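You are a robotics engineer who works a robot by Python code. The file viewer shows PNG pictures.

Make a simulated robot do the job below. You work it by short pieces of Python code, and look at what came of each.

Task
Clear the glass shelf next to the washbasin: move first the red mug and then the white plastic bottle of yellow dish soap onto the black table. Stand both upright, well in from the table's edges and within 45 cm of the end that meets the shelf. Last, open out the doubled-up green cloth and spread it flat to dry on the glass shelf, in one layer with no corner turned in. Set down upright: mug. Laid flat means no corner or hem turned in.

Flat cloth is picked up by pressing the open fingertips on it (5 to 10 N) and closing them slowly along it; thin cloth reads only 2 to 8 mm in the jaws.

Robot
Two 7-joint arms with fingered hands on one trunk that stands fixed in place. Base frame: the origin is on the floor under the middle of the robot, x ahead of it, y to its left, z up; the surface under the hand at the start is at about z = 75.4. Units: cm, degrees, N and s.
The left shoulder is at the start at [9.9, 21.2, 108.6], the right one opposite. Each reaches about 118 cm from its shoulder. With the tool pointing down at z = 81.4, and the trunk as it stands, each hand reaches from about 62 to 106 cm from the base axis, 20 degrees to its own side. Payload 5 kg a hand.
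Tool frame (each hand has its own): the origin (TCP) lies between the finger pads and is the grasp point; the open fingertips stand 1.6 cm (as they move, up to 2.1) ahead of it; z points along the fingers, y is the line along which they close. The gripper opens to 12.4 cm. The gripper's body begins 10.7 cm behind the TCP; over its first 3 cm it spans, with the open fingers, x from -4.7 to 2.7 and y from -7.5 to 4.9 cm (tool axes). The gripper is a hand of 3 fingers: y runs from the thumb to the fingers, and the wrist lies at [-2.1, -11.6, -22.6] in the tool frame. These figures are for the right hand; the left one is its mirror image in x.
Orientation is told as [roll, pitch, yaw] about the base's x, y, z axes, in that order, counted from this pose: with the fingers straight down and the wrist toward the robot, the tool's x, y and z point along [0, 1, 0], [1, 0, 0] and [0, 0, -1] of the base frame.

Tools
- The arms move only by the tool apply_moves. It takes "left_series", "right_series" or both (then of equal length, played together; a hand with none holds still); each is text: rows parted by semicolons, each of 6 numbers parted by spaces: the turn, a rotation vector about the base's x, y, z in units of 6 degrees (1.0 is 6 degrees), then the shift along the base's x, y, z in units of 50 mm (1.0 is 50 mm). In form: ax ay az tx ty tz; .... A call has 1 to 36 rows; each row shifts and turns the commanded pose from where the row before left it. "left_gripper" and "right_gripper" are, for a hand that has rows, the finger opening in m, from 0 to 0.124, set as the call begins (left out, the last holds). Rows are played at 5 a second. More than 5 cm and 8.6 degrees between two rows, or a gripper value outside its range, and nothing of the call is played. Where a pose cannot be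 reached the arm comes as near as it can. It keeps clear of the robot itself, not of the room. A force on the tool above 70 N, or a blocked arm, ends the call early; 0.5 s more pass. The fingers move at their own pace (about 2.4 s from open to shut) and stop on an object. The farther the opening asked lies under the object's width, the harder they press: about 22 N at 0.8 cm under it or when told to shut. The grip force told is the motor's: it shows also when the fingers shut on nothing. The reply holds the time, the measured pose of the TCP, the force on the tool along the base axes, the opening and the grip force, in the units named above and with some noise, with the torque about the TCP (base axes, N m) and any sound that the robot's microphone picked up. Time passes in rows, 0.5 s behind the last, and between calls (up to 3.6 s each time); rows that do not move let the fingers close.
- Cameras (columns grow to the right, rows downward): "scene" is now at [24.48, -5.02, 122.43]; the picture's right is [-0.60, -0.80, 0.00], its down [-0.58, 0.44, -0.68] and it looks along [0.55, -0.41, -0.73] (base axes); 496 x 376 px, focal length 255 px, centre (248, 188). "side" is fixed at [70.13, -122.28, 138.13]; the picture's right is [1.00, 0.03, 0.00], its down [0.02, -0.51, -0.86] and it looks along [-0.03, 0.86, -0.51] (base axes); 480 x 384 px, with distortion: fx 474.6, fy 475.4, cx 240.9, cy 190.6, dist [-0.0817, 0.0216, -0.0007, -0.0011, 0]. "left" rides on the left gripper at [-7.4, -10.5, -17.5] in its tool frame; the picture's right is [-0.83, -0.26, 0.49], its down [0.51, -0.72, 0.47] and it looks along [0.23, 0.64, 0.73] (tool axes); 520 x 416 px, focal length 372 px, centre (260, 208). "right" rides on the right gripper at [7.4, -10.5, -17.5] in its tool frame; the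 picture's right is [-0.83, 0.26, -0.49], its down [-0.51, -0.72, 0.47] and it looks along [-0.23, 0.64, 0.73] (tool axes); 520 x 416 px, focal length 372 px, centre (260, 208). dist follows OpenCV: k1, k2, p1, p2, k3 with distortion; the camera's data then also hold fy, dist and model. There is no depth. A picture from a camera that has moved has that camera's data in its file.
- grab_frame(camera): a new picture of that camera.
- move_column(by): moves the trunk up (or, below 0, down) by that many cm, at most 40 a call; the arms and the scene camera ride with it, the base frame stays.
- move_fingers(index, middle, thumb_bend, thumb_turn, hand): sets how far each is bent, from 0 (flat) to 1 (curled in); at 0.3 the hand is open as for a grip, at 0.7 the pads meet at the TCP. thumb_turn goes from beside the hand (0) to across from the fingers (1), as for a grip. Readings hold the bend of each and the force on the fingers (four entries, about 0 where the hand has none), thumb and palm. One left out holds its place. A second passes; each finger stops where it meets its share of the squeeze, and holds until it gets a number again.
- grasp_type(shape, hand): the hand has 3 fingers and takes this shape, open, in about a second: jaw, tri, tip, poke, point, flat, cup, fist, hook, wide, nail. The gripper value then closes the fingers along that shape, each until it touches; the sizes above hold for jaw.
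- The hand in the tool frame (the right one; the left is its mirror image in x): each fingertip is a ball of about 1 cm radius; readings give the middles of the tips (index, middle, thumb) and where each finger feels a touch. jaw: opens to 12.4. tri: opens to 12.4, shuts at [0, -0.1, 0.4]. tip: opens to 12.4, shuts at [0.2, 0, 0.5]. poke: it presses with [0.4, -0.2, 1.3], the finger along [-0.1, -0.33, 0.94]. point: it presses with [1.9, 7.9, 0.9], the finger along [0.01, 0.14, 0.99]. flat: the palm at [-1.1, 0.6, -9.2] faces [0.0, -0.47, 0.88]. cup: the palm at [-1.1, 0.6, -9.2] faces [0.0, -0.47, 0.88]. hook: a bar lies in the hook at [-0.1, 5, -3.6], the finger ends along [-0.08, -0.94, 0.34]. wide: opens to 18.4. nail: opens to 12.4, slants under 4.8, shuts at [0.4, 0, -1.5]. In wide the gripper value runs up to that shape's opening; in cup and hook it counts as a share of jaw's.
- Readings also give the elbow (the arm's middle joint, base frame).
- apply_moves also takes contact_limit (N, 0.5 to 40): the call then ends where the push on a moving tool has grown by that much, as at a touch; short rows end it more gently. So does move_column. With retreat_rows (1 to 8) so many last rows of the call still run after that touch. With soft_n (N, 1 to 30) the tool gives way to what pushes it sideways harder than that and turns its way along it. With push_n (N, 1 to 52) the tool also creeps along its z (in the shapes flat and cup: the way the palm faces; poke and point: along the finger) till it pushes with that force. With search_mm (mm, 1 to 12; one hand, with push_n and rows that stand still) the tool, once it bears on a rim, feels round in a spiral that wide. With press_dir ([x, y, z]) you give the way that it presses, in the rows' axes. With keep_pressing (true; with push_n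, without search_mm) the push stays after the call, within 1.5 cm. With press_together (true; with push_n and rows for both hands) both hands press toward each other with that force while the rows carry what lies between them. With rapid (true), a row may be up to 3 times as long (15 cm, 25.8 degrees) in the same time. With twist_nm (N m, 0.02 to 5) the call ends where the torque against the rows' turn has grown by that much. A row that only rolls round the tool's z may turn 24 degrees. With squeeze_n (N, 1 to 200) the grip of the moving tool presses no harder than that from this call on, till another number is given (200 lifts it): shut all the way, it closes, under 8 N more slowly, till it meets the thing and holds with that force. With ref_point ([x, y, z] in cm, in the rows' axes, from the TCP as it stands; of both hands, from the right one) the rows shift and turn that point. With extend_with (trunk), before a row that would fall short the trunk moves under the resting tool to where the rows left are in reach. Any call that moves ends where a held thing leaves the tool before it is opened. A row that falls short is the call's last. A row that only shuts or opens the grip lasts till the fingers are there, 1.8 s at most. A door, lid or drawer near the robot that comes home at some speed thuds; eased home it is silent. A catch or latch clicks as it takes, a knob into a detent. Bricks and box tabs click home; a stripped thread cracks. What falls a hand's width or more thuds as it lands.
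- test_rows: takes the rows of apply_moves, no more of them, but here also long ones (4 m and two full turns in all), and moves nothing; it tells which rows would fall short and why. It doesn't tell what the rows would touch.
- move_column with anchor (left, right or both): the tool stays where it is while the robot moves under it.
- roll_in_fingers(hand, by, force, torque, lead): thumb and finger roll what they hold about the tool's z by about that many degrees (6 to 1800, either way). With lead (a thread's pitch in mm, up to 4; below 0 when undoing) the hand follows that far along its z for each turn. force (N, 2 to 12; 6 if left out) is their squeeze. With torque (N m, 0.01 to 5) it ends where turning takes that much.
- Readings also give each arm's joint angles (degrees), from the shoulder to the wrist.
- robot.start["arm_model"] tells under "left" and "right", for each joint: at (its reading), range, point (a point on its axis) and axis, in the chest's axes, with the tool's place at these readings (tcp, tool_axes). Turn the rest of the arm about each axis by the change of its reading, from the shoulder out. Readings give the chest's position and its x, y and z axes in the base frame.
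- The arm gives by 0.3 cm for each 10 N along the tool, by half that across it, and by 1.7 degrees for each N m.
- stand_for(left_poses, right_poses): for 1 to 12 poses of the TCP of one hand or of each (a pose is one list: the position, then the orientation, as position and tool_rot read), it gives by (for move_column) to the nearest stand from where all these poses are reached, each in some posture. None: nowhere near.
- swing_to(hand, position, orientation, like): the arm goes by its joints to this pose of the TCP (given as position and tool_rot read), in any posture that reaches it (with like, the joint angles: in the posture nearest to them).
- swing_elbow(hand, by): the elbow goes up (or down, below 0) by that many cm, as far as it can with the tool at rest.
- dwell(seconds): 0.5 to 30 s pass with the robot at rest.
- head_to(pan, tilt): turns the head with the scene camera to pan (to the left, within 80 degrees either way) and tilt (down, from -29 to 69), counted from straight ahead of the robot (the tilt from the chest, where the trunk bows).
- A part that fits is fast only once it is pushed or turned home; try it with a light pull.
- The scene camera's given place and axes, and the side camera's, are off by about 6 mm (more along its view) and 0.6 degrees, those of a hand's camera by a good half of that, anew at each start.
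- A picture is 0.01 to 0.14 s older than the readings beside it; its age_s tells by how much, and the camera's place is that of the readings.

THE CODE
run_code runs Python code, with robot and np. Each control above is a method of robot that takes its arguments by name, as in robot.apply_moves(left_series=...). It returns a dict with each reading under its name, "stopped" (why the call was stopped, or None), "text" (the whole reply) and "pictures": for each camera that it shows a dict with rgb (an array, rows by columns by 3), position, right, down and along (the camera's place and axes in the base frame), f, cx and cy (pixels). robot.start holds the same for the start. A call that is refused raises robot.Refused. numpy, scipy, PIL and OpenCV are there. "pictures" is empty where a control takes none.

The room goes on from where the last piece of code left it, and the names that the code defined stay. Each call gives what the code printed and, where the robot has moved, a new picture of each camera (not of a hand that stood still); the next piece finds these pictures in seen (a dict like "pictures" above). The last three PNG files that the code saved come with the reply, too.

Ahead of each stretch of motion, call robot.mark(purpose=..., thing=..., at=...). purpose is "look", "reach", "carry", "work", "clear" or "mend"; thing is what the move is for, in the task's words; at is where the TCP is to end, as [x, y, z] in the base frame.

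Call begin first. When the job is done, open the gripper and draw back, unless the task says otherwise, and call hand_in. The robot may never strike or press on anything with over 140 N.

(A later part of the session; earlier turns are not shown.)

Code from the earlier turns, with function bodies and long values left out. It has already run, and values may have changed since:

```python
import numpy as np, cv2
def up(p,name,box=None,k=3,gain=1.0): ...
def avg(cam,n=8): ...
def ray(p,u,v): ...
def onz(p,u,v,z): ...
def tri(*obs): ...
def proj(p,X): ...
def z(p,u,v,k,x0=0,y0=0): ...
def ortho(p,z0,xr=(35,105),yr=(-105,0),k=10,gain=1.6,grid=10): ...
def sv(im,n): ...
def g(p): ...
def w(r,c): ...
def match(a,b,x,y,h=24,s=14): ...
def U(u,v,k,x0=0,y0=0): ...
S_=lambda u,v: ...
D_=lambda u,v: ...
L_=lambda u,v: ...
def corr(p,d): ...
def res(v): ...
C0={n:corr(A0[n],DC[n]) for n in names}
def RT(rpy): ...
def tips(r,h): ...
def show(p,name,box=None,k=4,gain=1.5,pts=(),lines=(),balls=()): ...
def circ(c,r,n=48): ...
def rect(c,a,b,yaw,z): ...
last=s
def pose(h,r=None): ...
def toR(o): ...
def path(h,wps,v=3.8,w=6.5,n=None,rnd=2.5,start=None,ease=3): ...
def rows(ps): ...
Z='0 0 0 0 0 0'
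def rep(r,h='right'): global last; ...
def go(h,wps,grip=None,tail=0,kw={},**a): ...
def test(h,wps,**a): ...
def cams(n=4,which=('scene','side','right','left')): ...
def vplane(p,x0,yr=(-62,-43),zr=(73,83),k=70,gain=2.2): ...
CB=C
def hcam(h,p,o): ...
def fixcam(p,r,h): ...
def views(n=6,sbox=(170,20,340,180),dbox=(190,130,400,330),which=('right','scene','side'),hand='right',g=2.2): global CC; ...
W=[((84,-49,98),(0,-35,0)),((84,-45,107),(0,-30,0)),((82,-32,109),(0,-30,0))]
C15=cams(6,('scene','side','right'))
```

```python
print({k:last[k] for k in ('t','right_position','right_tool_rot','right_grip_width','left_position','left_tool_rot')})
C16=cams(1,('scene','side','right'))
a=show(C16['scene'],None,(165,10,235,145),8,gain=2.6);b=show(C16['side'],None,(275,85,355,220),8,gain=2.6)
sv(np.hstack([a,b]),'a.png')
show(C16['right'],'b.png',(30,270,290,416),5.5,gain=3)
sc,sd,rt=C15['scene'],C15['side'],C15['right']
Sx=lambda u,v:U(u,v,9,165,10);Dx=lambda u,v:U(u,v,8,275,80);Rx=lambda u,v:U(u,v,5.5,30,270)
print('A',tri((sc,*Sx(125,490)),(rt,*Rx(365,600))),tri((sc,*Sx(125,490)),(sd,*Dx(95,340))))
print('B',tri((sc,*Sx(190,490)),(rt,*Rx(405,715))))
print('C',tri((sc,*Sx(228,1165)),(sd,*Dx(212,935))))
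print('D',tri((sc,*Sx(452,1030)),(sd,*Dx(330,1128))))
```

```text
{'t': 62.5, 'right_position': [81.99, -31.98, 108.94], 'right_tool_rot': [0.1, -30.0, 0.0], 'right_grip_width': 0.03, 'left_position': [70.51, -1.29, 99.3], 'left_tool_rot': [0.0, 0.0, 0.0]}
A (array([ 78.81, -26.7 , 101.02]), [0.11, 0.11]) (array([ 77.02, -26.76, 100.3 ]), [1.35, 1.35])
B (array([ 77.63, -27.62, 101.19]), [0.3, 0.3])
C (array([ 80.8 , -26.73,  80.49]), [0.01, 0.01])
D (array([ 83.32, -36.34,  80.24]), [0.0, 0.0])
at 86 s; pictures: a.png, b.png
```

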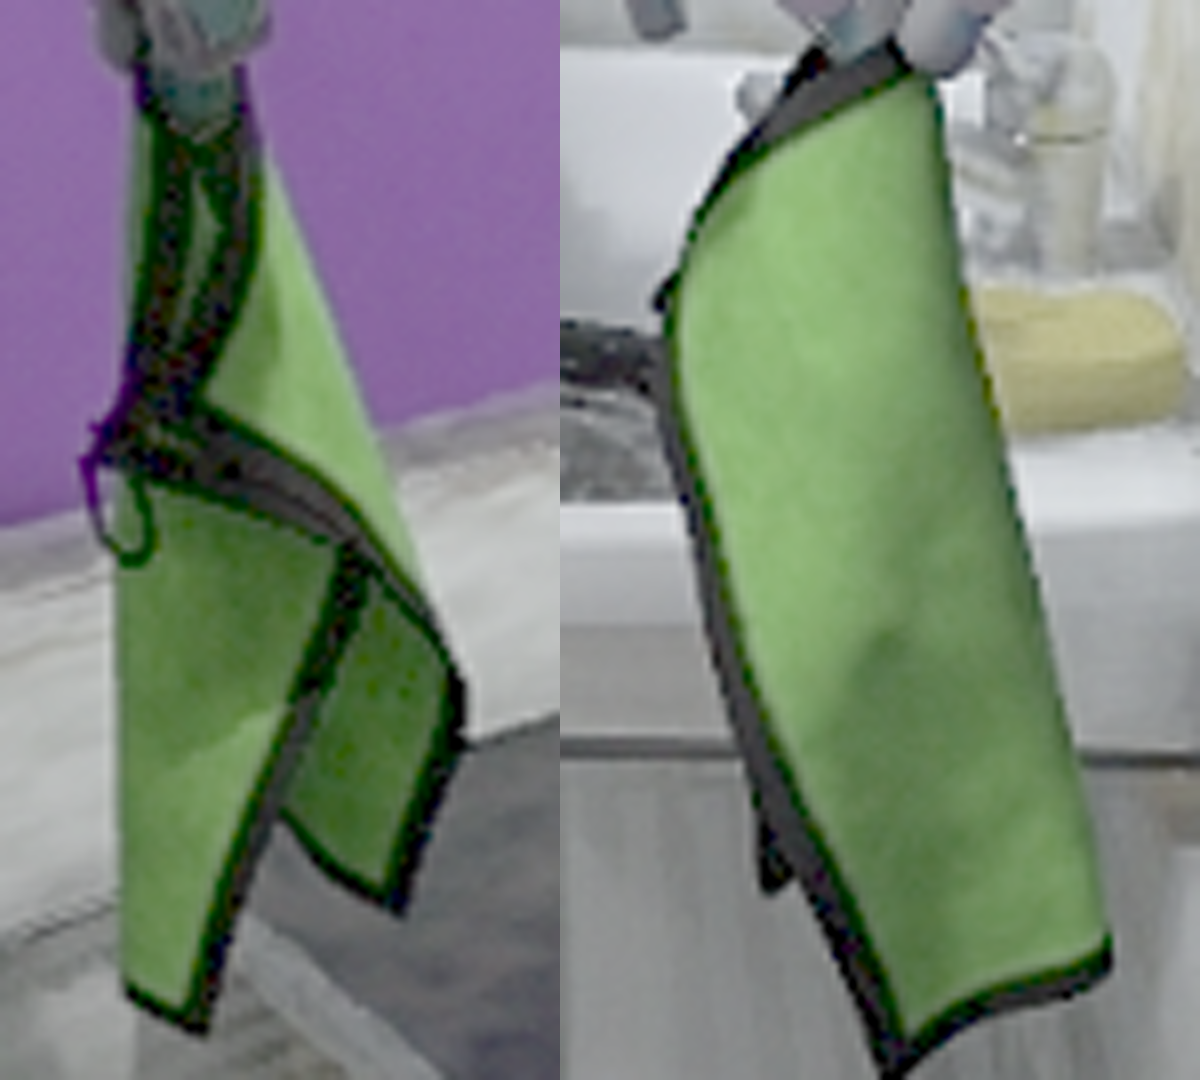

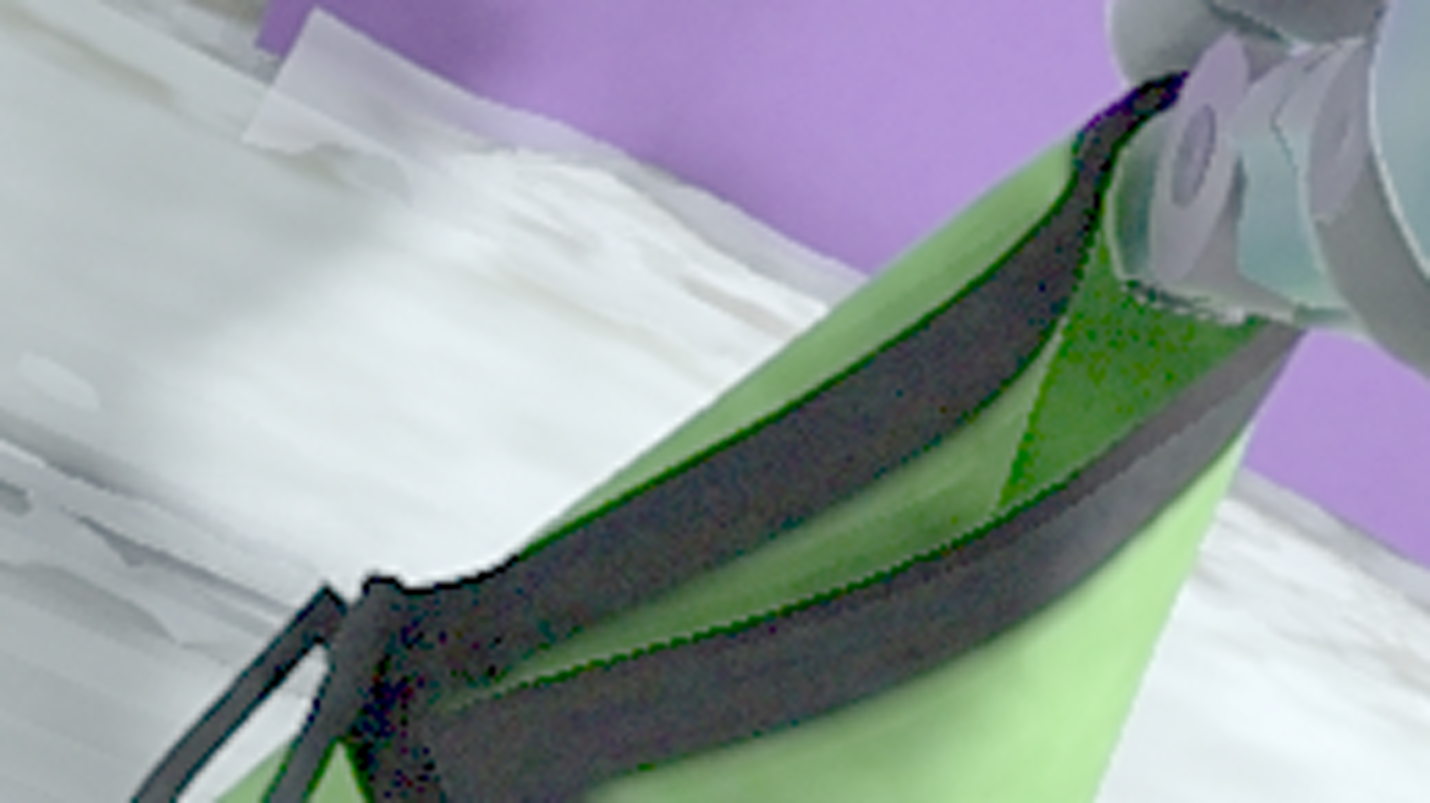

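```python
import scipy.sparse as sp, time
from scipy.optimize import minimize
from scipy.spatial import cKDTree
class Cloth:
    def __init__(s,W=23.,L=27.,nu=17,nv=20,c=2.0):
        s.nu,s.nv=nu,nv;s.u,s.v=np.meshgrid(np.linspace(0,W,nu),np.linspace(0,L,nv),indexing='ij')
        s.uv=np.c_[s.u.ravel(),s.v.ravel()];s.N=nu*nv;du=W/(nu-1);dv=L/(nv-1);s.a=du*dv;I=np.arange(s.N).reshape(nu,nv);s.I=I
        E=[np.c_[I[:-1].ravel(),I[1:].ravel()],np.c_[I[:,:-1].ravel(),I[:,1:].ravel()],np.c_[I[:-1,:-1].ravel(),I[1:,1:].ravel()],np.c_[I[1:,:-1].ravel(),I[:-1,1:].ravel()]]
        s.k=np.concatenate([np.full(len(e),k) for e,k in zip(E,(1500,1500,150,150))]);E=np.vstack(E)
        s.D=sp.csr_matrix((np.r_[np.ones(len(E)),-np.ones(len(E))],(np.r_[np.arange(len(E)),np.arange(len(E))],np.r_[E[:,0],E[:,1]])),shape=(len(E),s.N))
        s.l0=np.linalg.norm(s.D@s.uv,axis=1)
        d2=lambda n,h:sp.diags([1,-2,1],[0,1,2],shape=(n-2,n))/h**2;d1=lambda n,h:sp.diags([-1,1],[0,1],shape=(n-1,n))/h
        A=sp.kron(d2(nu,du),sp.eye(nv));B=sp.kron(sp.eye(nu),d2(nv,dv));C=sp.kron(d1(nu,du),d1(nv,dv))
        s.Q=((A.T@A+B.T@B+2*C.T@C)*c**3*s.a).tocsr()
        wu=np.ones(nu);wu[[0,-1]]=.5;wv=np.ones(nv);wv[[0,-1]]=.5;s.m=np.outer(wu,wv).ravel()*s.a
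        av=lambda n:sp.diags([.5,.5],[0,1],shape=(n-1,n))
        s.S=sp.vstack([sp.eye(s.N),sp.kron(av(nu),av(nv))]).tocsr();s.suv=s.S@s.uv
        s.Lap=(s.D.T@sp.diags(s.k)@s.D)
    def solve(s,X,pins,tg,floor=75.7,it=300,damp=0.0):
        P=np.zeros(s.N);P[pins]=3000;T=np.zeros((s.N,3));T[pins]=tg;X0=X.copy()
        H=(0.15*s.Lap+s.Q+sp.diags(P+0.05+damp)).toarray();Li=np.linalg.inv(np.linalg.cholesky(H)).T
        def f(y):
            X=X0+Li@y.reshape(-1,3);d=s.D@X;l=np.linalg.norm(d,axis=1);e=.5*np.sum(s.k*(l-s.l0)**2);g=s.D.T@(d*(s.k*(1-s.l0/l))[:,None])
            q=s.Q@X;e+=.5*np.sum(X*q);g+=q;e+=s.m@X[:,2];g[:,2]+=s.m
            dd=(X-T)*P[:,None];e+=.5*np.sum(dd*(X-T));g+=dd
            e+=.5*damp*np.sum((X-X0)**2);g+=damp*(X-X0)
            pen=np.minimum(X[:,2]-floor,0);e+=50*np.sum(pen**2);g[:,2]+=100*pen
            Y=s.S@X;pr=cKDTree(Y).query_pairs(1.1,output_type='ndarray')
            pr=pr[np.linalg.norm(s.suv[pr[:,0]]-s.suv[pr[:,1]],axis=1)>2.5]
            if len(pr):
                w=Y[pr[:,0]]-Y[pr[:,1]];r=np.linalg.norm(w,axis=1);e+=30*np.sum((1.1-r)**2);F=-60*((1.1-r)/r)[:,None]*w
                G=np.zeros_like(Y);np.add.at(G,pr[:,0],F);np.add.at(G,pr[:,1],-F);g+=s.S.T@G
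            return e,(Li.T@g).ravel()
        r=minimize(f,np.zeros(3*s.N),jac=True,method='L-BFGS-B',options=dict(maxiter=it,ftol=1e-12))
        return X0+Li@r.x.reshape(-1,3)
    def corners(s,X): return {k:X[i].round(1) for k,i in zip('ABCD',(s.I[0,0],s.I[-1,0],s.I[0,-1],s.I[-1,-1]))}
    def draw(s,X,p,size=(420,520),f=1150):
        c=X.mean(0);al=c-p;al/=np.linalg.norm(al);ri=np.cross(al,[0,0,1.]);ri/=np.linalg.norm(ri);dn=np.cross(al,ri);p=c-al*80
        q=dict(position=p,along=al,right=ri,down=dn,f=f,cx=size[0]/2,cy=size[1]/2);uv=proj(q,X);im=np.full((size[1],size[0],3),235,np.uint8);I=s.I
        Qd=[(i,j,[I[i,j],I[i+1,j],I[i+1,j+1],I[i,j+1]]) for i in range(s.nu-1) for j in range(s.nv-1)]
        for i,j,k in sorted(Qd,key=lambda t:-(X[t[2]].mean(0)-p)@al):
            n=np.cross(X[k[2]]-X[k[0]],X[k[3]]-X[k[1]]);n/=np.linalg.norm(n);d=n@al
            col=np.array((90,200,60) if d<0 else (200,170,60))*(0.45+0.55*abs(d))
            if i in(0,s.nu-2) or j in(0,s.nv-2): col=col*0.45
            cv2.fillPoly(im,[uv[k].round().astype(np.int32)],col.tolist())
        for k,i in zip('ABCD',(I[0,0],I[-1,0],I[0,-1],I[-1,-1])): cv2.putText(im,k,tuple(uv[i].astype(int).tolist()),0,0.6,(255,0,0),2)
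        return im
def pinset(cl):
    pins=[cl.I[i,j] for i in (7,8,9) for j in (0,1)]
    loc=np.array([[-(cl.uv[i,0]-11.5)*0.9-0.3,-0.55*abs(cl.uv[i,0]-11.5)*0.8,cl.uv[i,1]-0.5] for i in pins]);return pins,loc
t0=time.time();ims=[];SOL={}
for c in (1.6,2.2):
    cl=Cloth(c=c);pins,loc=pinset(cl);p=np.array([82,-32,109.]);R=RT((0,-30,0))
    rr=np.hypot(cl.uv[:,0]-11.5,cl.uv[:,1]+0.3);th=np.arctan2(11.5-cl.uv[:,0],cl.uv[:,1]+0.3);sa=0.55
    X=p+np.c_[rr*sa*np.cos(th/sa*0.98),rr*sa*np.sin(th/sa*0.98),-rr*np.sqrt(1-sa*sa)];X[:,1]+=0.03*rr
    for dmp in (2,1,.5,.3,.2,.1,.1,.05,.05,.02,0): X=cl.solve(X,pins,p+loc@R.T,floor=0,it=120,damp=dmp)
    print(c,cl.corners(X),time.time()-t0);SOL[c]=(cl,X)
    ims+=[cl.draw(X,C15['scene']['position']),cl.draw(X,C15['side']['position'])]
sv(np.hstack(ims),'a.png')
```

```text
1.6 {'A': array([ 78.7, -24.7, 102.1]), 'B': array([ 76.3, -27.4, 103.1]), 'C': array([ 80.5, -30.8,  79.8]), 'D': array([ 81.1, -35.8,  79.8])} 3.790832996368408
2.2 {'A': array([ 72.6, -32.9, 104.6]), 'B': array([ 72.2, -33.9, 104.8]), 'C': array([ 81.6, -27.6,  79.9]), 'D': array([ 81.5, -36.8,  79.8])} 7.767016172409058
at 86 s; pictures: a.png
```

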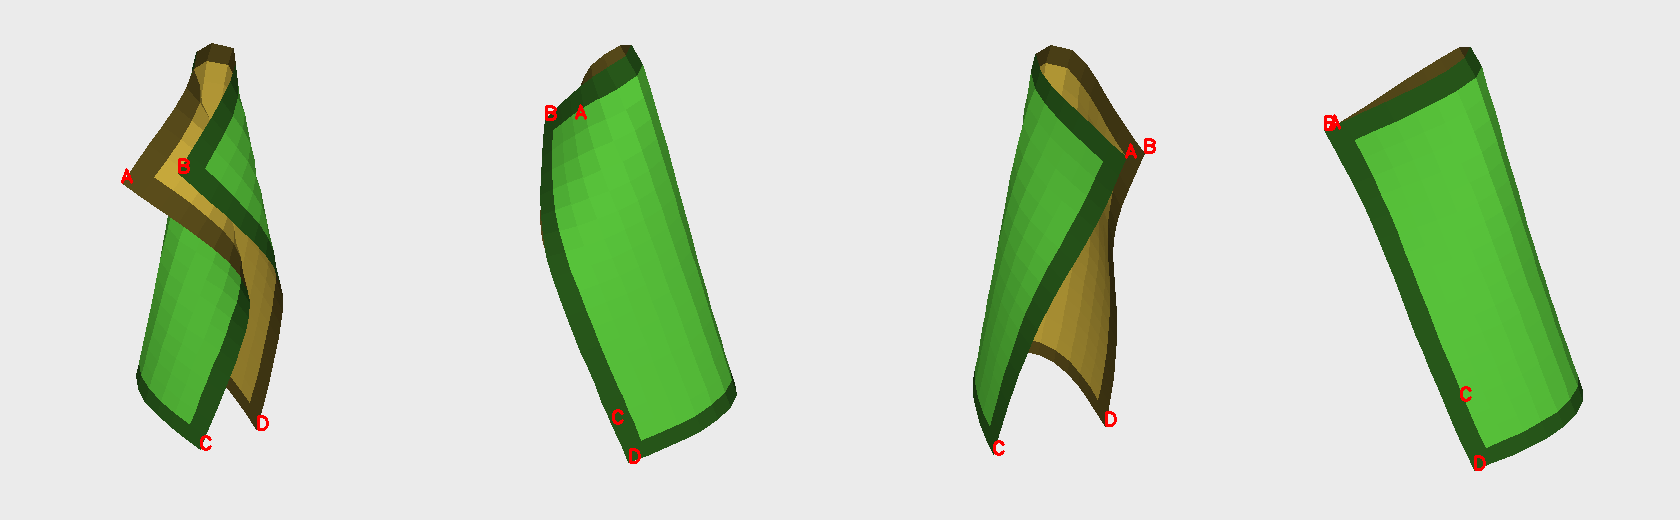

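```python
def pinset(cl,ic=7):
    pins=[cl.I[i,j] for i in (ic-1,ic,ic+1) for j in (0,1)];u0=cl.u[ic,0]
    loc=np.array([[-(cl.uv[i,0]-u0)*0.9,-0.44*abs(cl.uv[i,0]-u0),cl.uv[i,1]-0.5] for i in pins]);return pins,loc
cl=Cloth(c=1.5);pins,loc=pinset(cl);p=np.array([82,-32,109.]);X=SOL[1.6][1].copy();R=RT((0,-30,0))
X[:,1]-=1.3
for dmp in (.5,.2,.1,.05,.02,0): X=cl.solve(X,pins,p+loc@R.T,floor=0,it=150,damp=dmp)
Xh=X.copy();print('now',cl.corners(X))
def sweep(X,o0,o1,n=8):
    for t in np.linspace(0,1,n+1)[1:]:
        R=RT(np.array(o0)*(1-t)+np.array(o1)*t)
        for dmp in (.3,.05): X=cl.solve(X,pins,p+loc@R.T,floor=0,it=80,damp=dmp)
    return cl.solve(X,pins,p+loc@R.T,floor=0,it=200,damp=0.01)
top=[cl.draw(X,C15['scene']['position'],(280,480))];bot=[cl.draw(X,np.array([80,40,110.]),(280,480))];RES={}
for o in [(45,-30,0),(-45,-30,0),(0,-75,0),(0,20,0),(75,-10,0)]:
    Y=sweep(Xh.copy(),(0,-30,0),o);RES[o]=Y;print(o,cl.corners(Y))
    top.append(cl.draw(Y,C15['scene']['position'],(280,480)));bot.append(cl.draw(Y,np.array([80,40,110.]),(280,480)))
sv(np.vstack([np.hstack(top),np.hstack(bot)]),'a.png')
```

```text
now {'A': array([ 80.7, -24.1, 104. ]), 'B': array([ 77.2, -26.1, 101.4]), 'C': array([ 79.8, -30.9,  80.4]), 'D': array([ 81.3, -35.6,  79.1])}
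(45, -30, 0) {'A': array([ 75.4, -30.5, 103.4]), 'B': array([ 75.2, -33. ,  98.8]), 'C': array([ 82. , -32.3,  81.3]), 'D': array([ 85. , -31.3,  78.8])}
(-45, -30, 0) {'A': array([ 85.4, -25.4, 102.4]), 'B': array([ 84. , -25.3, 101.7]), 'C': array([ 81.6, -32.5,  80.3]), 'D': array([ 78.9, -34.5,  79.9])}
(0, -75, 0) {'A': array([ 79.9, -23.3, 104.4]), 'B': array([ 79.8, -26.5,  99.5]), 'C': array([ 78.9, -32.7,  81. ]), 'D': array([ 84.4, -35.8,  79.4])}
(0, 20, 0) {'A': array([ 86.9, -33.1, 104. ]), 'B': array([ 83.1, -25.6, 102.4]), 'C': array([ 78.9, -26.1,  81.1]), 'D': array([ 78.5, -35.4,  79.8])}
(75, -10, 0) {'A': array([ 73.7, -33.3, 106.1]), 'B': array([ 75.8, -34.9,  98.2]), 'C': array([ 82.7, -32.3,  82.2]), 'D': array([ 84.4, -28.6,  79.5])}
at 86 s; pictures: a.png
```

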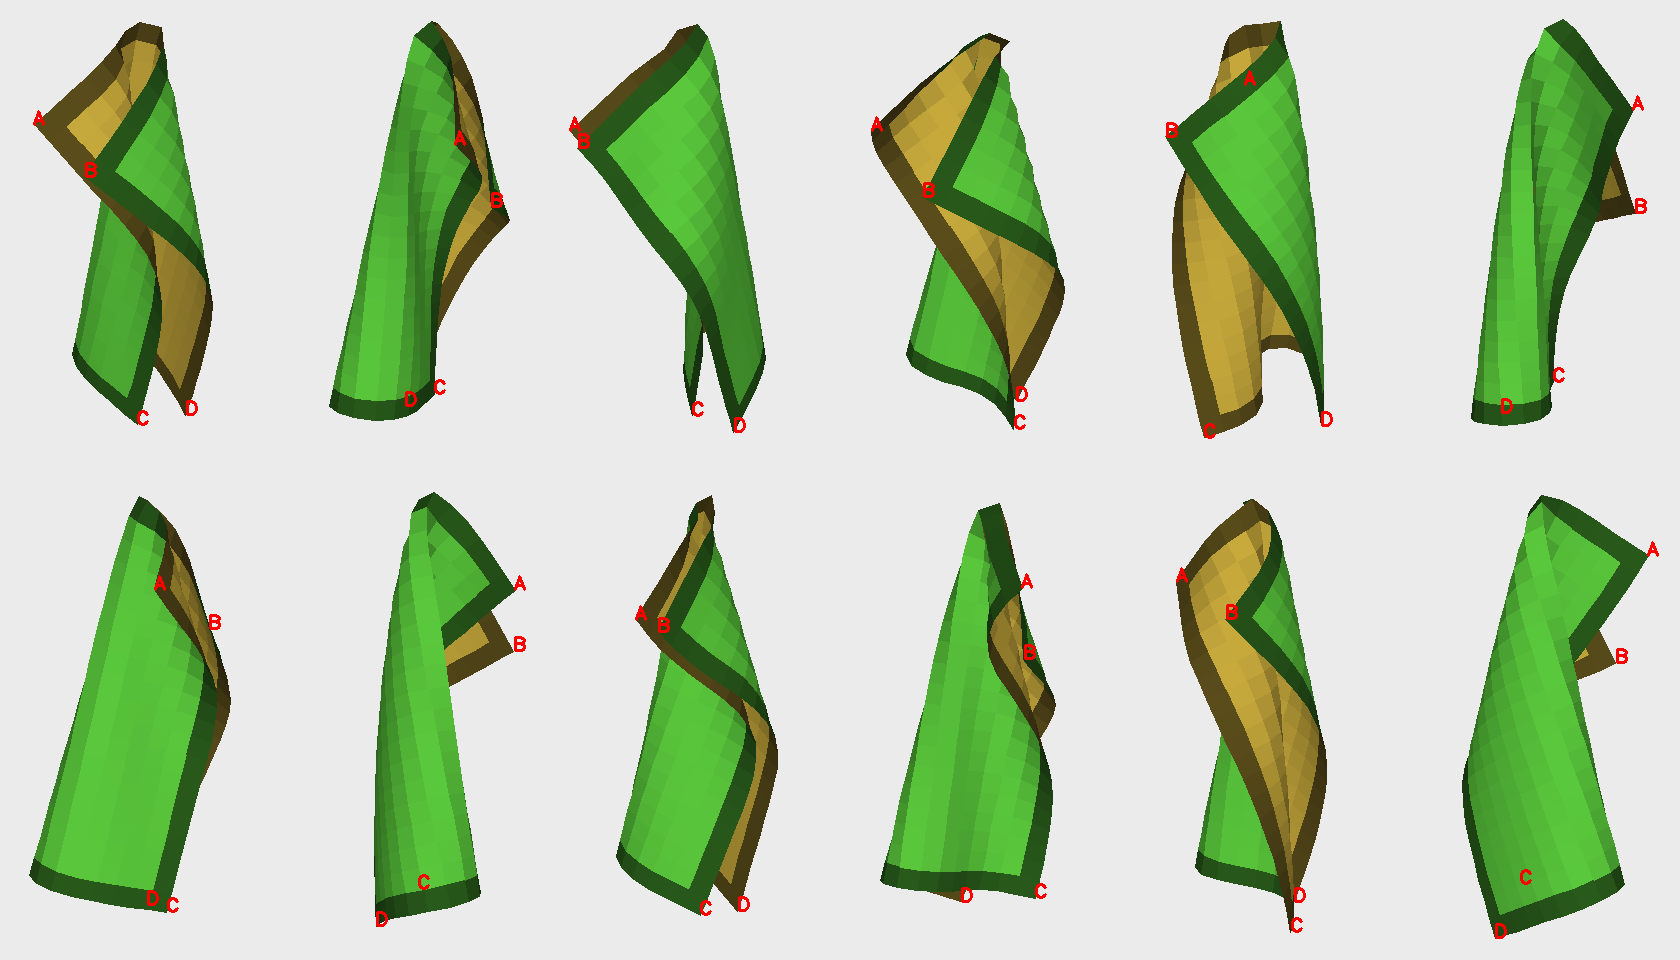

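```python
rowsim=[]
for c,ic in [(1.5,8),(1.35,7),(1.35,8)]:
    cl=Cloth(c=c);pins,loc=pinset(cl,ic);X=(SOL[1.6][1] if ic==8 else Xh).copy();R=RT((0,-30,0))
    for dmp in (.5,.2,.1,.05,.02,0): X=cl.solve(X,pins,p+loc@R.T,floor=0,it=150,damp=dmp)
    print(c,ic,'now',cl.corners(X));im=[cl.draw(X,C15['scene']['position'],(280,400),f=950)]
    Y=sweep(X.copy(),(0,-30,0),(0,-70,0),5);print('  -70',cl.corners(Y));im.append(cl.draw(Y,C15['scene']['position'],(280,400),f=950))
    Y=X.copy();o0=-30
    for o in (-10,5,20):
        Y=sweep(Y,(0,o0,0),(0,o,0),3);o0=o;print('  ',o,cl.corners(Y));im.append(cl.draw(Y,C15['scene']['position'],(280,400),f=950))
    Y=sweep(X.copy(),(0,-30,0),(25,-60,0),5);print('  25,-60',cl.corners(Y));im.append(cl.draw(Y,C15['scene']['position'],(280,400),f=950))
    rowsim.append(np.hstack(im))
sv(np.vstack(rowsim),'a.png')
test('right',[((82,-32,109),(0,10,0))]);test('right',[((82,-32,109),(0,-70,0))])
```

```text
1.5 8 now {'A': array([ 79.6, -24.5, 101.8]), 'B': array([ 76.8, -27. , 102.9]), 'C': array([ 80.5, -30.9,  79.8]), 'D': array([ 81. , -35.3,  79.7])}
  -70 {'A': array([ 79.2, -22.5, 103. ]), 'B': array([ 79.5, -26.9, 101.1]), 'C': array([ 79.6, -32.9,  80.2]), 'D': array([ 84. , -35.5,  80. ])}
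   -10 {'A': array([ 81.3, -24.4, 102.4]), 'B': array([ 77.3, -26.7, 103.6]), 'C': array([ 79. , -30.8,  80. ]), 'D': array([ 79.9, -35.4,  79.9])}
   5 {'A': array([ 86.7, -28.4, 102.3]), 'B': array([ 79.5, -26.2, 103.6]), 'C': array([ 77. , -28.8,  80.4]), 'D': array([ 79.3, -35.5,  80.2])}
   20 {'A': array([ 85.5, -35.2, 102.4]), 'B': array([ 82.5, -26.2, 103.8]), 'C': array([ 79.3, -26. ,  80.5]), 'D': array([ 78.5, -35.4,  80.4])}
  25,-60 {'A': array([ 77.6, -25.4, 101.4]), 'B': array([ 76.3, -29.8, 100.8]), 'C': array([ 81.2, -32. ,  80.2]), 'D': array([ 84.4, -34.3,  79.7])}
1.35 7 now {'A': array([ 81.8, -24.5, 103.8]), 'B': array([ 78. , -26.1, 101.1]), 'C': array([ 79.7, -31.5,  80.5]), 'D': array([ 81.1, -35.4,  79.1])}
  -70 {'A': array([ 79.1, -24.1, 103.6]), 'B': array([ 80.3, -26.6,  99.4]), 'C': array([ 79.1, -33.1,  80.9]), 'D': array([ 84.1, -35.5,  79.3])}
   -10 {'A': array([ 82.7, -24.9, 104.2]), 'B': array([ 78. , -25.8, 101.9]), 'C': array([ 78.5, -30.9,  80.6]), 'D': array([ 80. , -35.5,  79.3])}
   5 {'A': array([ 86.9, -31.7, 104. ]), 'B': array([ 81.6, -25.9, 101.8]), 'C': array([ 78.1, -27.2,  80.9]), 'D': array([ 79.6, -35.7,  79.5])}
   20 {'A': array([ 85.2, -35. , 104. ]), 'B': array([ 83.6, -26.1, 102.3]), 'C': array([ 80. , -26.5,  81. ]), 'D': array([ 78.7, -35.3,  79.7])}
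  25,-60 {'A': array([ 77.6, -24. , 105.3]), 'B': array([ 76.6, -28.6,  99.3]), 'C': array([ 79.8, -33.6,  80.9]), 'D': array([ 85.1, -33.8,  79.1])}
1.35 8 now {'A': array([ 80.7, -24.8, 101.5]), 'B': array([ 77.5, -26.8, 102.7]), 'C': array([ 80.5, -31.5,  79.8]), 'D': array([ 80.8, -35.2,  79.7])}
  -70 {'A': array([ 78.5, -23.4, 102.2]), 'B': array([ 80.2, -27.3, 100.7]), 'C': array([ 79.7, -33.5,  80.2]), 'D': array([ 83.9, -35.2,  80. ])}
   -10 {'A': array([ 82.6, -25.1, 102.2]), 'B': array([ 77.9, -26.6, 103.5]), 'C': array([ 78.9, -31.4,  80. ]), 'D': array([ 79.8, -35.2,  79.9])}
   5 {'A': array([ 86.7, -31.3, 102.2]), 'B': array([ 80.5, -26.1, 103.6]), 'C': array([ 77.1, -28.3,  80.4]), 'D': array([ 79.4, -35.3,  80.1])}
   20 {'A': array([ 83.9, -36. , 102.3]), 'B': array([ 83. , -26.6, 103.7]), 'C': array([ 80. , -26.5,  80.4]), 'D': array([ 78.7, -35.1,  80.4])}
  25,-60 {'A': array([ 78. , -25.8, 101.1]), 'B': array([ 76.8, -29.6, 100.7]), 'C': array([ 81.9, -32.3,  80.2]), 'D': array([ 84.1, -34.5,  79.7])}
every row is in reach
right fingertips at the last pose, as now bent (base frame): [[82.4, -31.2, 108.3], [82.1, -33.6, 108.6], [80.7, -32.0, 108.7]]
every row is in reach
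right fingertips at the last pose, as now bent (base frame): [[82.7, -31.2, 109.4], [82.4, -33.6, 109.2], [82.0, -32.0, 107.8]]
at 91 s; pictures: scene, side, a.png
```

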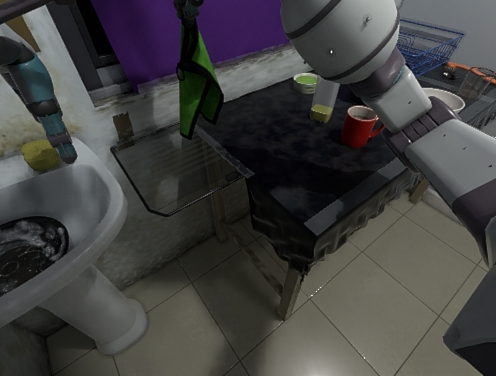

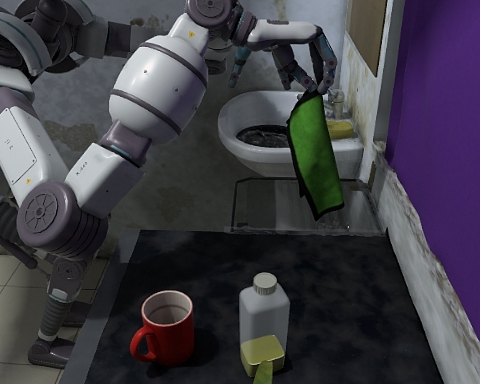

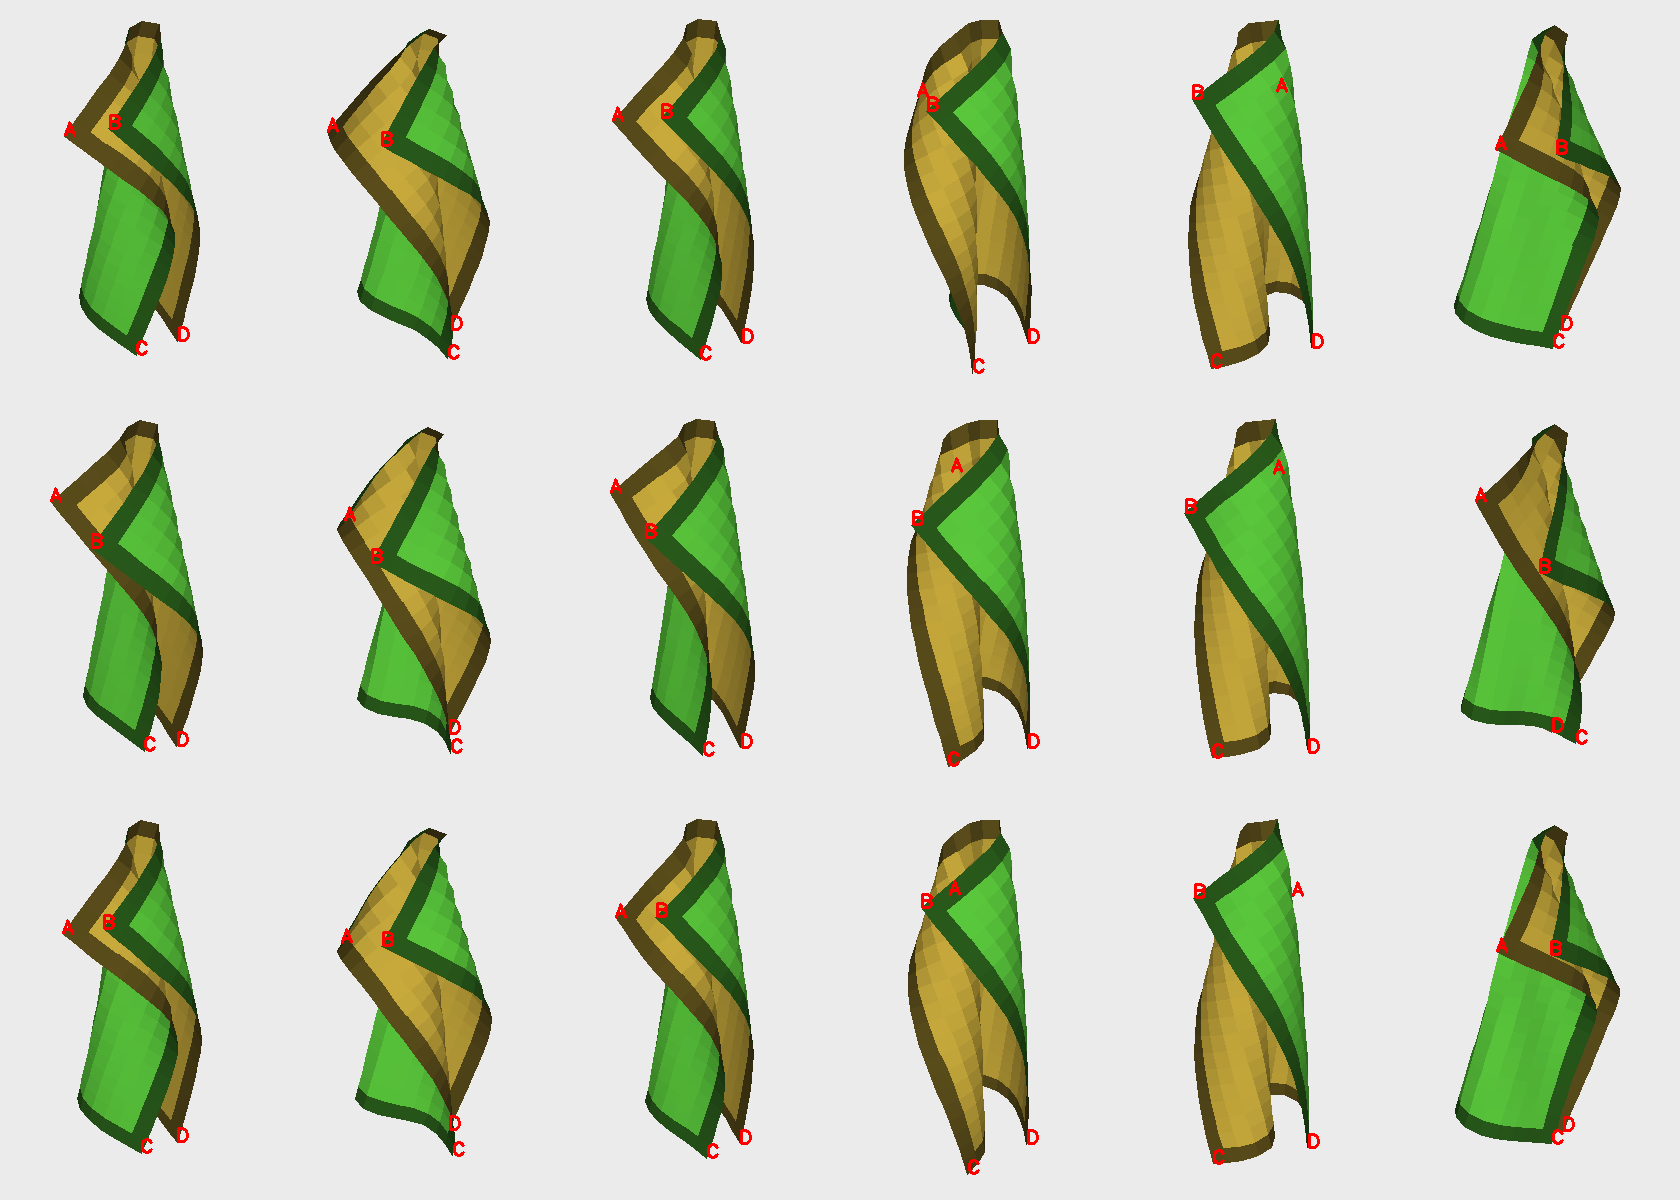

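```python
sc0,sd0,lf0=C0['scene'],C0['side'],C0['left']
print('basin back corner',tri((lf0,*U(665,372,2.5)),(sd0,*D_(1180,285))))
print('overflow',tri((sd0,*D_(775,125)),(CB['right'],*U(432,153,2.5))))
print('spout',tri((sd0,*U(905,297,3)),(CB['right'],*U(410,12,2.5))))
print('tap top',tri((sd0,*U(1010,275,3)),(CB['right'],*U(620,30,2.5))))
sv(np.hstack([ortho(p_,80,(45,105),(-15,45),9,1.5,10) for p_ in (sc0,sd0,CB['right'])]),'a.png')
WL=[((78,-16.5,107.5),(-50,0,-10))]
print(robot.test_rows(left_series=rows(path('left',WL,n=14)),right_series=rows(path('right',[((81,-31.5,108),(0,10,0))],n=14)))['text'])
```

```text
basin back corner (array([99.38, -1.51, 82.24]), [0.15, 0.15])
overflow (array([87.53, 20.26, 78.97]), [0.1, 0.1])
spout (array([83.22, 16.8 , 88.9 ]), [0.29, 0.29])
tap top (array([94.37, 20.8 , 89.94]), [0.38, 0.38])
every row is in reach
left fingertips at the last pose, as now bent (base frame): [[84.9, -18.6, 108.0], [85.2, -17.1, 106.0], [70.9, -15.4, 107.4]]
right fingertips at the last pose, as now bent (base frame): [[81.4, -30.8, 107.3], [81.1, -33.2, 107.6], [79.7, -31.6, 107.7]]
at 96 s; pictures: scene, side, a.png
```

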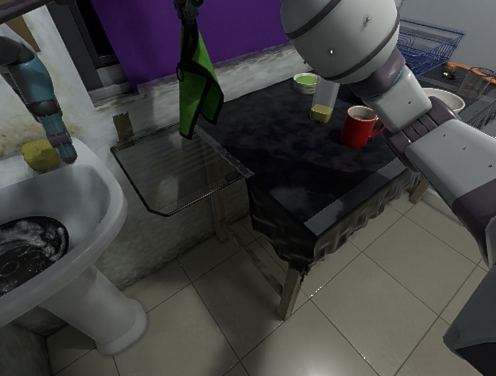

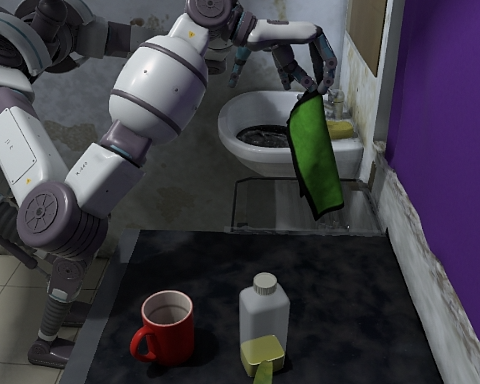

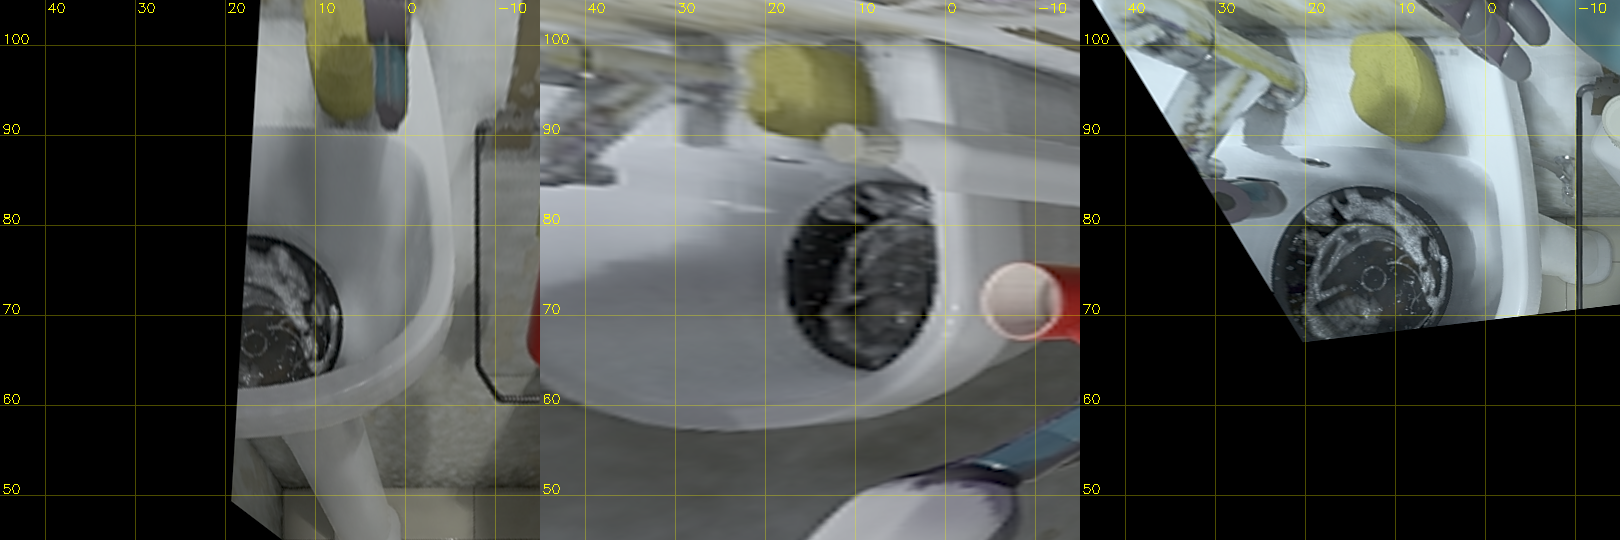

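```python
def go2(WL,WR,n,gl=None,gr=None,tail=0,kw={},**a):
    d=dict(left_series=rows(path('left',WL,n=n,**a))+('; '+Z)*tail,right_series=rows(path('right',WR,n=n,**a))+('; '+Z)*tail,**kw)
    if gl is not None:d['left_gripper']=gl
    if gr is not None:d['right_gripper']=gr
    r=robot.apply_moves(**d);rep(r,'left');return rep(r,'right')
robot.mark(purpose='reach',thing='green cloth',at=[78,-16.5,107.5])
r=go2(WL,[((81,-31.5,108),(0,10,0))],14,gl=0.045,tail=3)
C17=views(1,sbox=(100,0,290,190),dbox=(210,30,400,250),which=('left','right','scene','side'))
```

```text
t 99.9 stopped None {'position': [78.12, -16.62, 107.58], 'tool_rot': [-50.0, 0.0, -10.1], 'force': [0.2, 0.6, 0.3], 'torque': [0.01, -0.01, 0.01], 'grip_width': 4.53, 'finger_force': 0.1, 'finger forces': [0.1, 0.1, 0.0, 0.1, 0.0, 0.0], 'joint angles': [102.7, 18.3, -42.8, 101.9, 60.6, -72.5, 72.1], 'elbow': [53.3, 33.92, 92.61]}
t 99.9 stopped None {'position': [80.84, -31.46, 107.95], 'tool_rot': [-0.1, 10.0, 0.2], 'force': [0.6, 0.5, 0.0], 'torque': [-0.01, 0.04, 0.01], 'grip_width': 0.03, 'finger_force': 12.3, 'finger forces': [0.0, 0.0, 0.0, 0.0, 0.0, 0.1], 'joint angles': [114.7, 45.0, -41.5, 92.4, 63.3, -108.3, 31.4], 'elbow': [45.46, -53.17, 104.14]}
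at 102 s; pictures: scene, right, left, side, b.png, a.png
```

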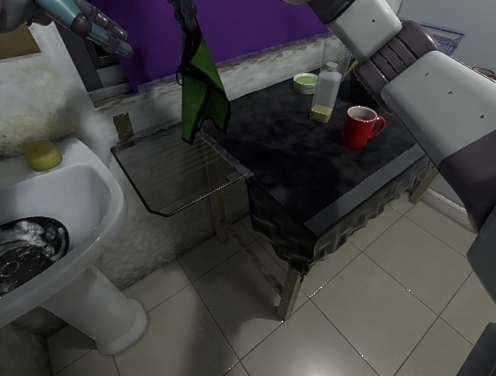

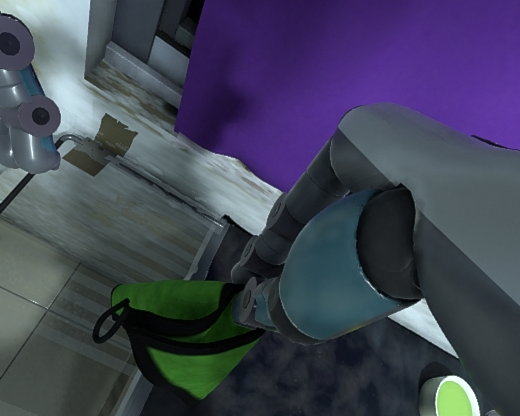

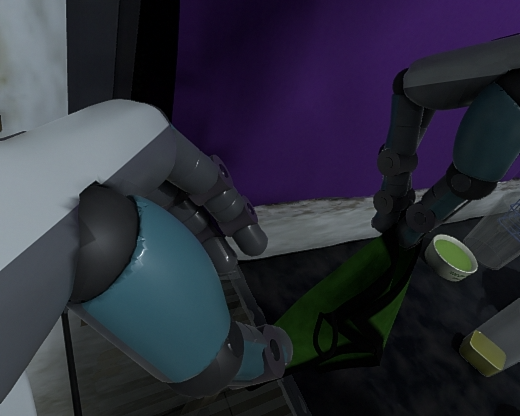

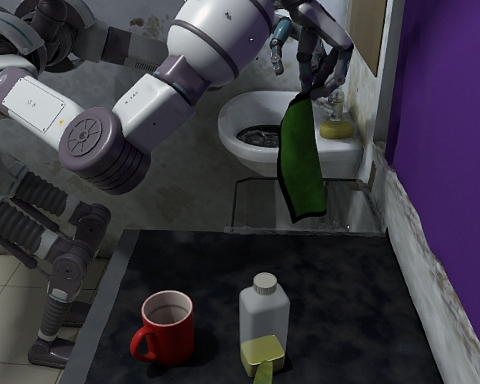

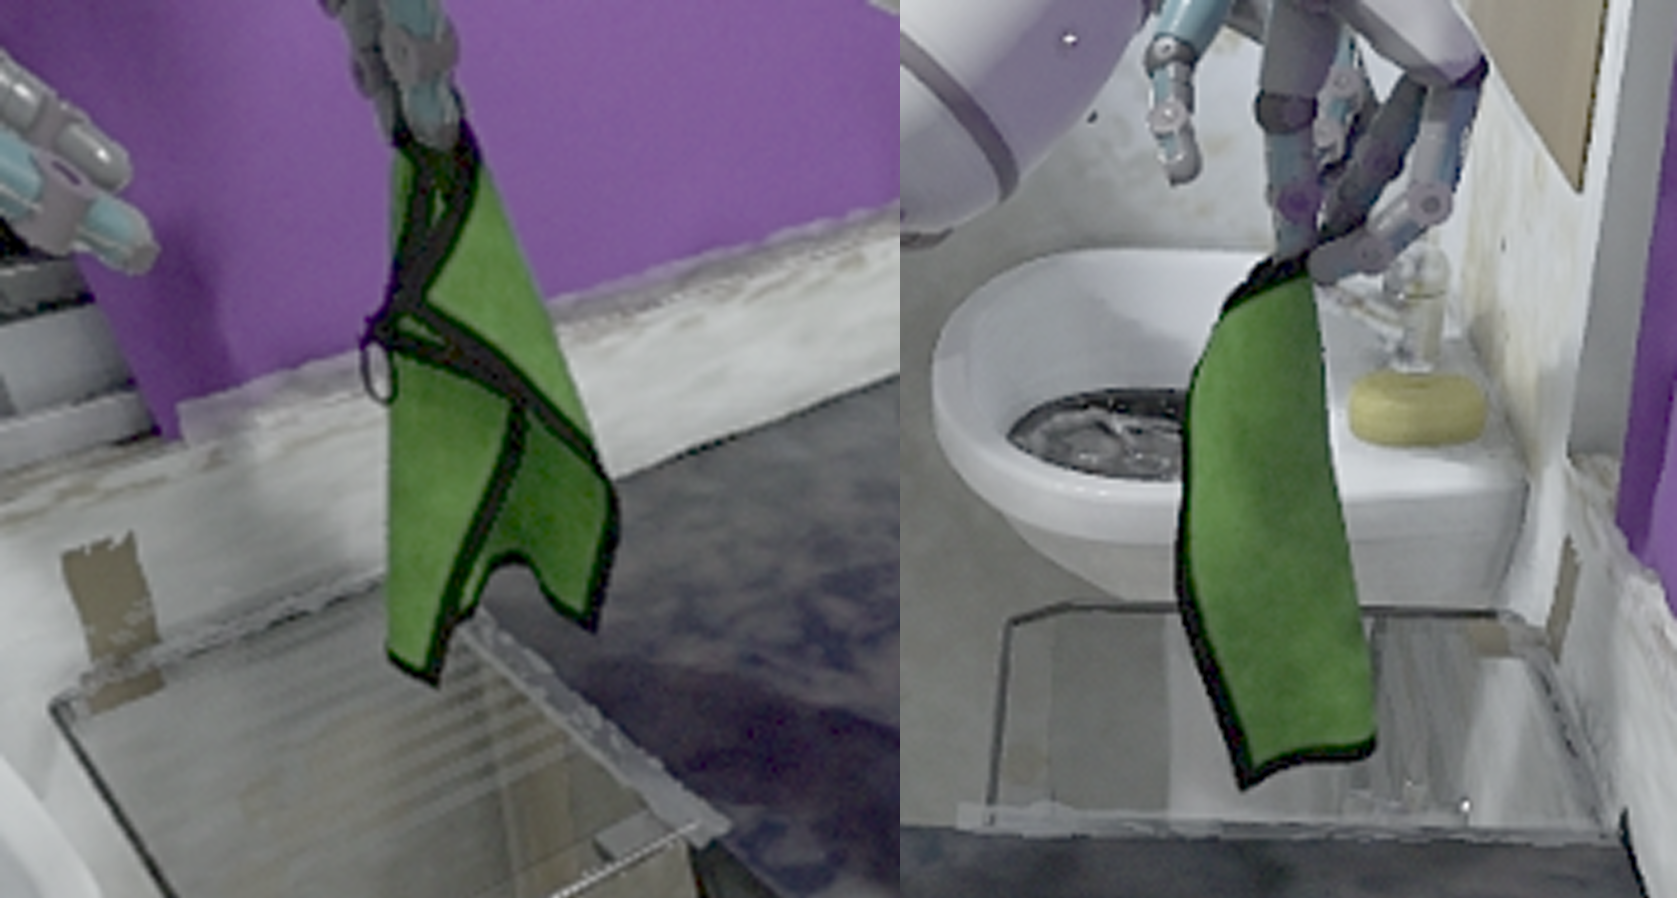

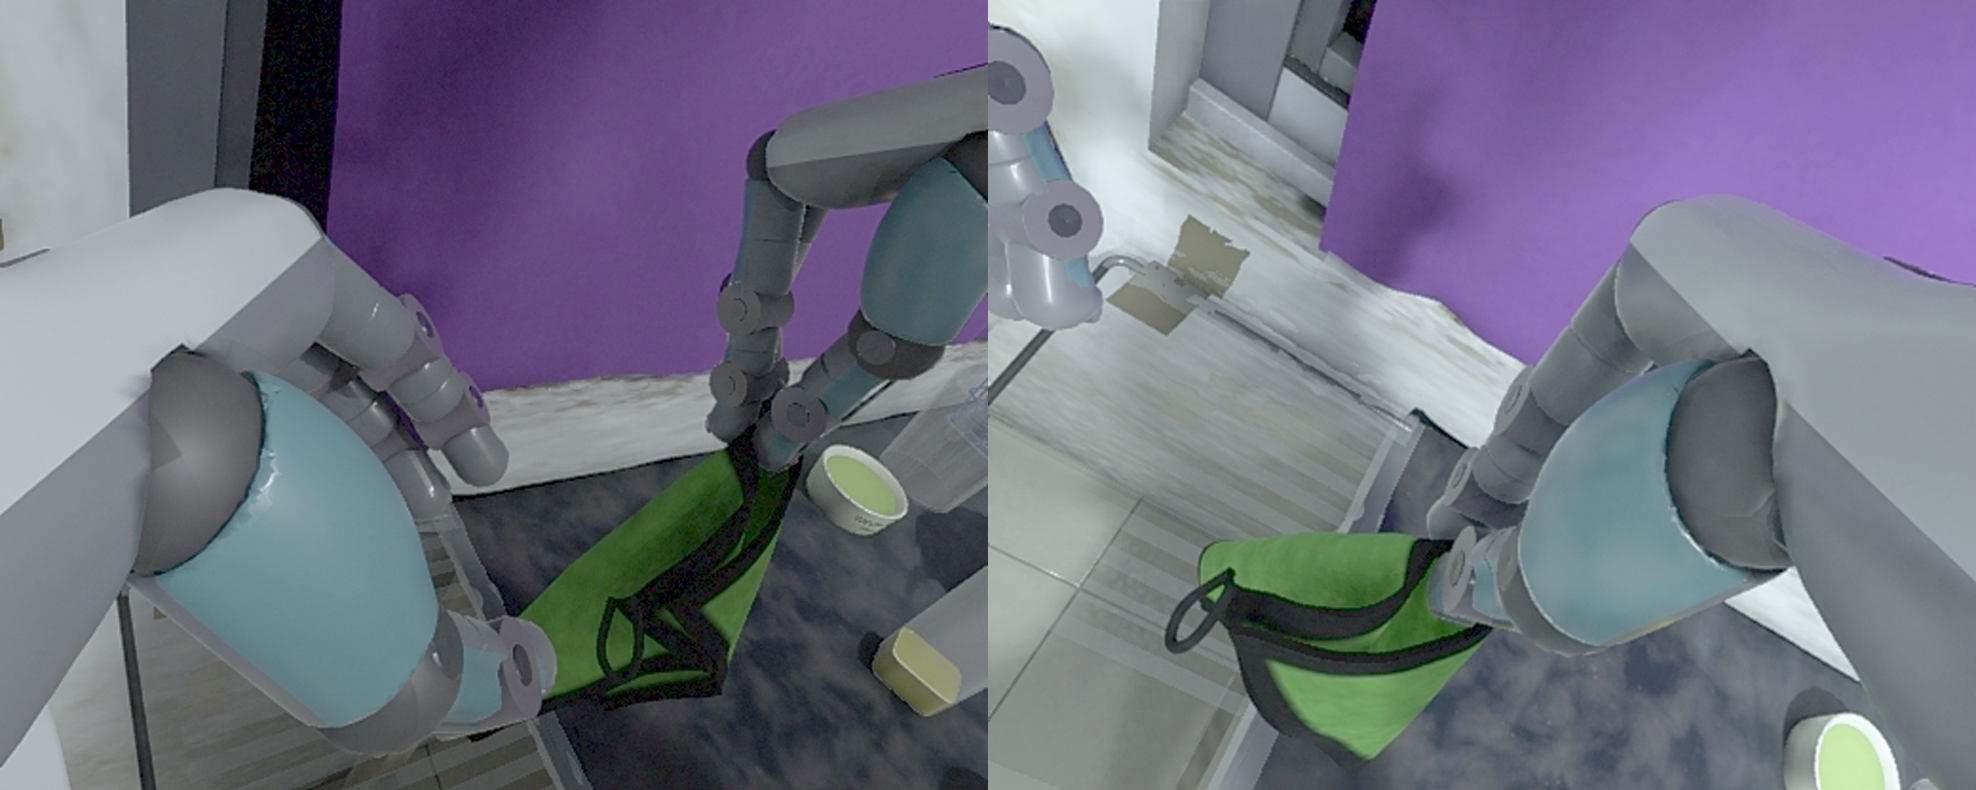

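```python
C17=cams(3,('left','right','scene'))
show(C17['left'],'a.png',(290,215,440,385),7,gain=3.4)
show(C17['right'],'b.png',(85,270,275,410),8,gain=3)
show(C17['scene'],'c.png',(165,25,235,110),13,gain=2.8)
```

```text
at 110 s; pictures: a.png, b.png, c.png
```

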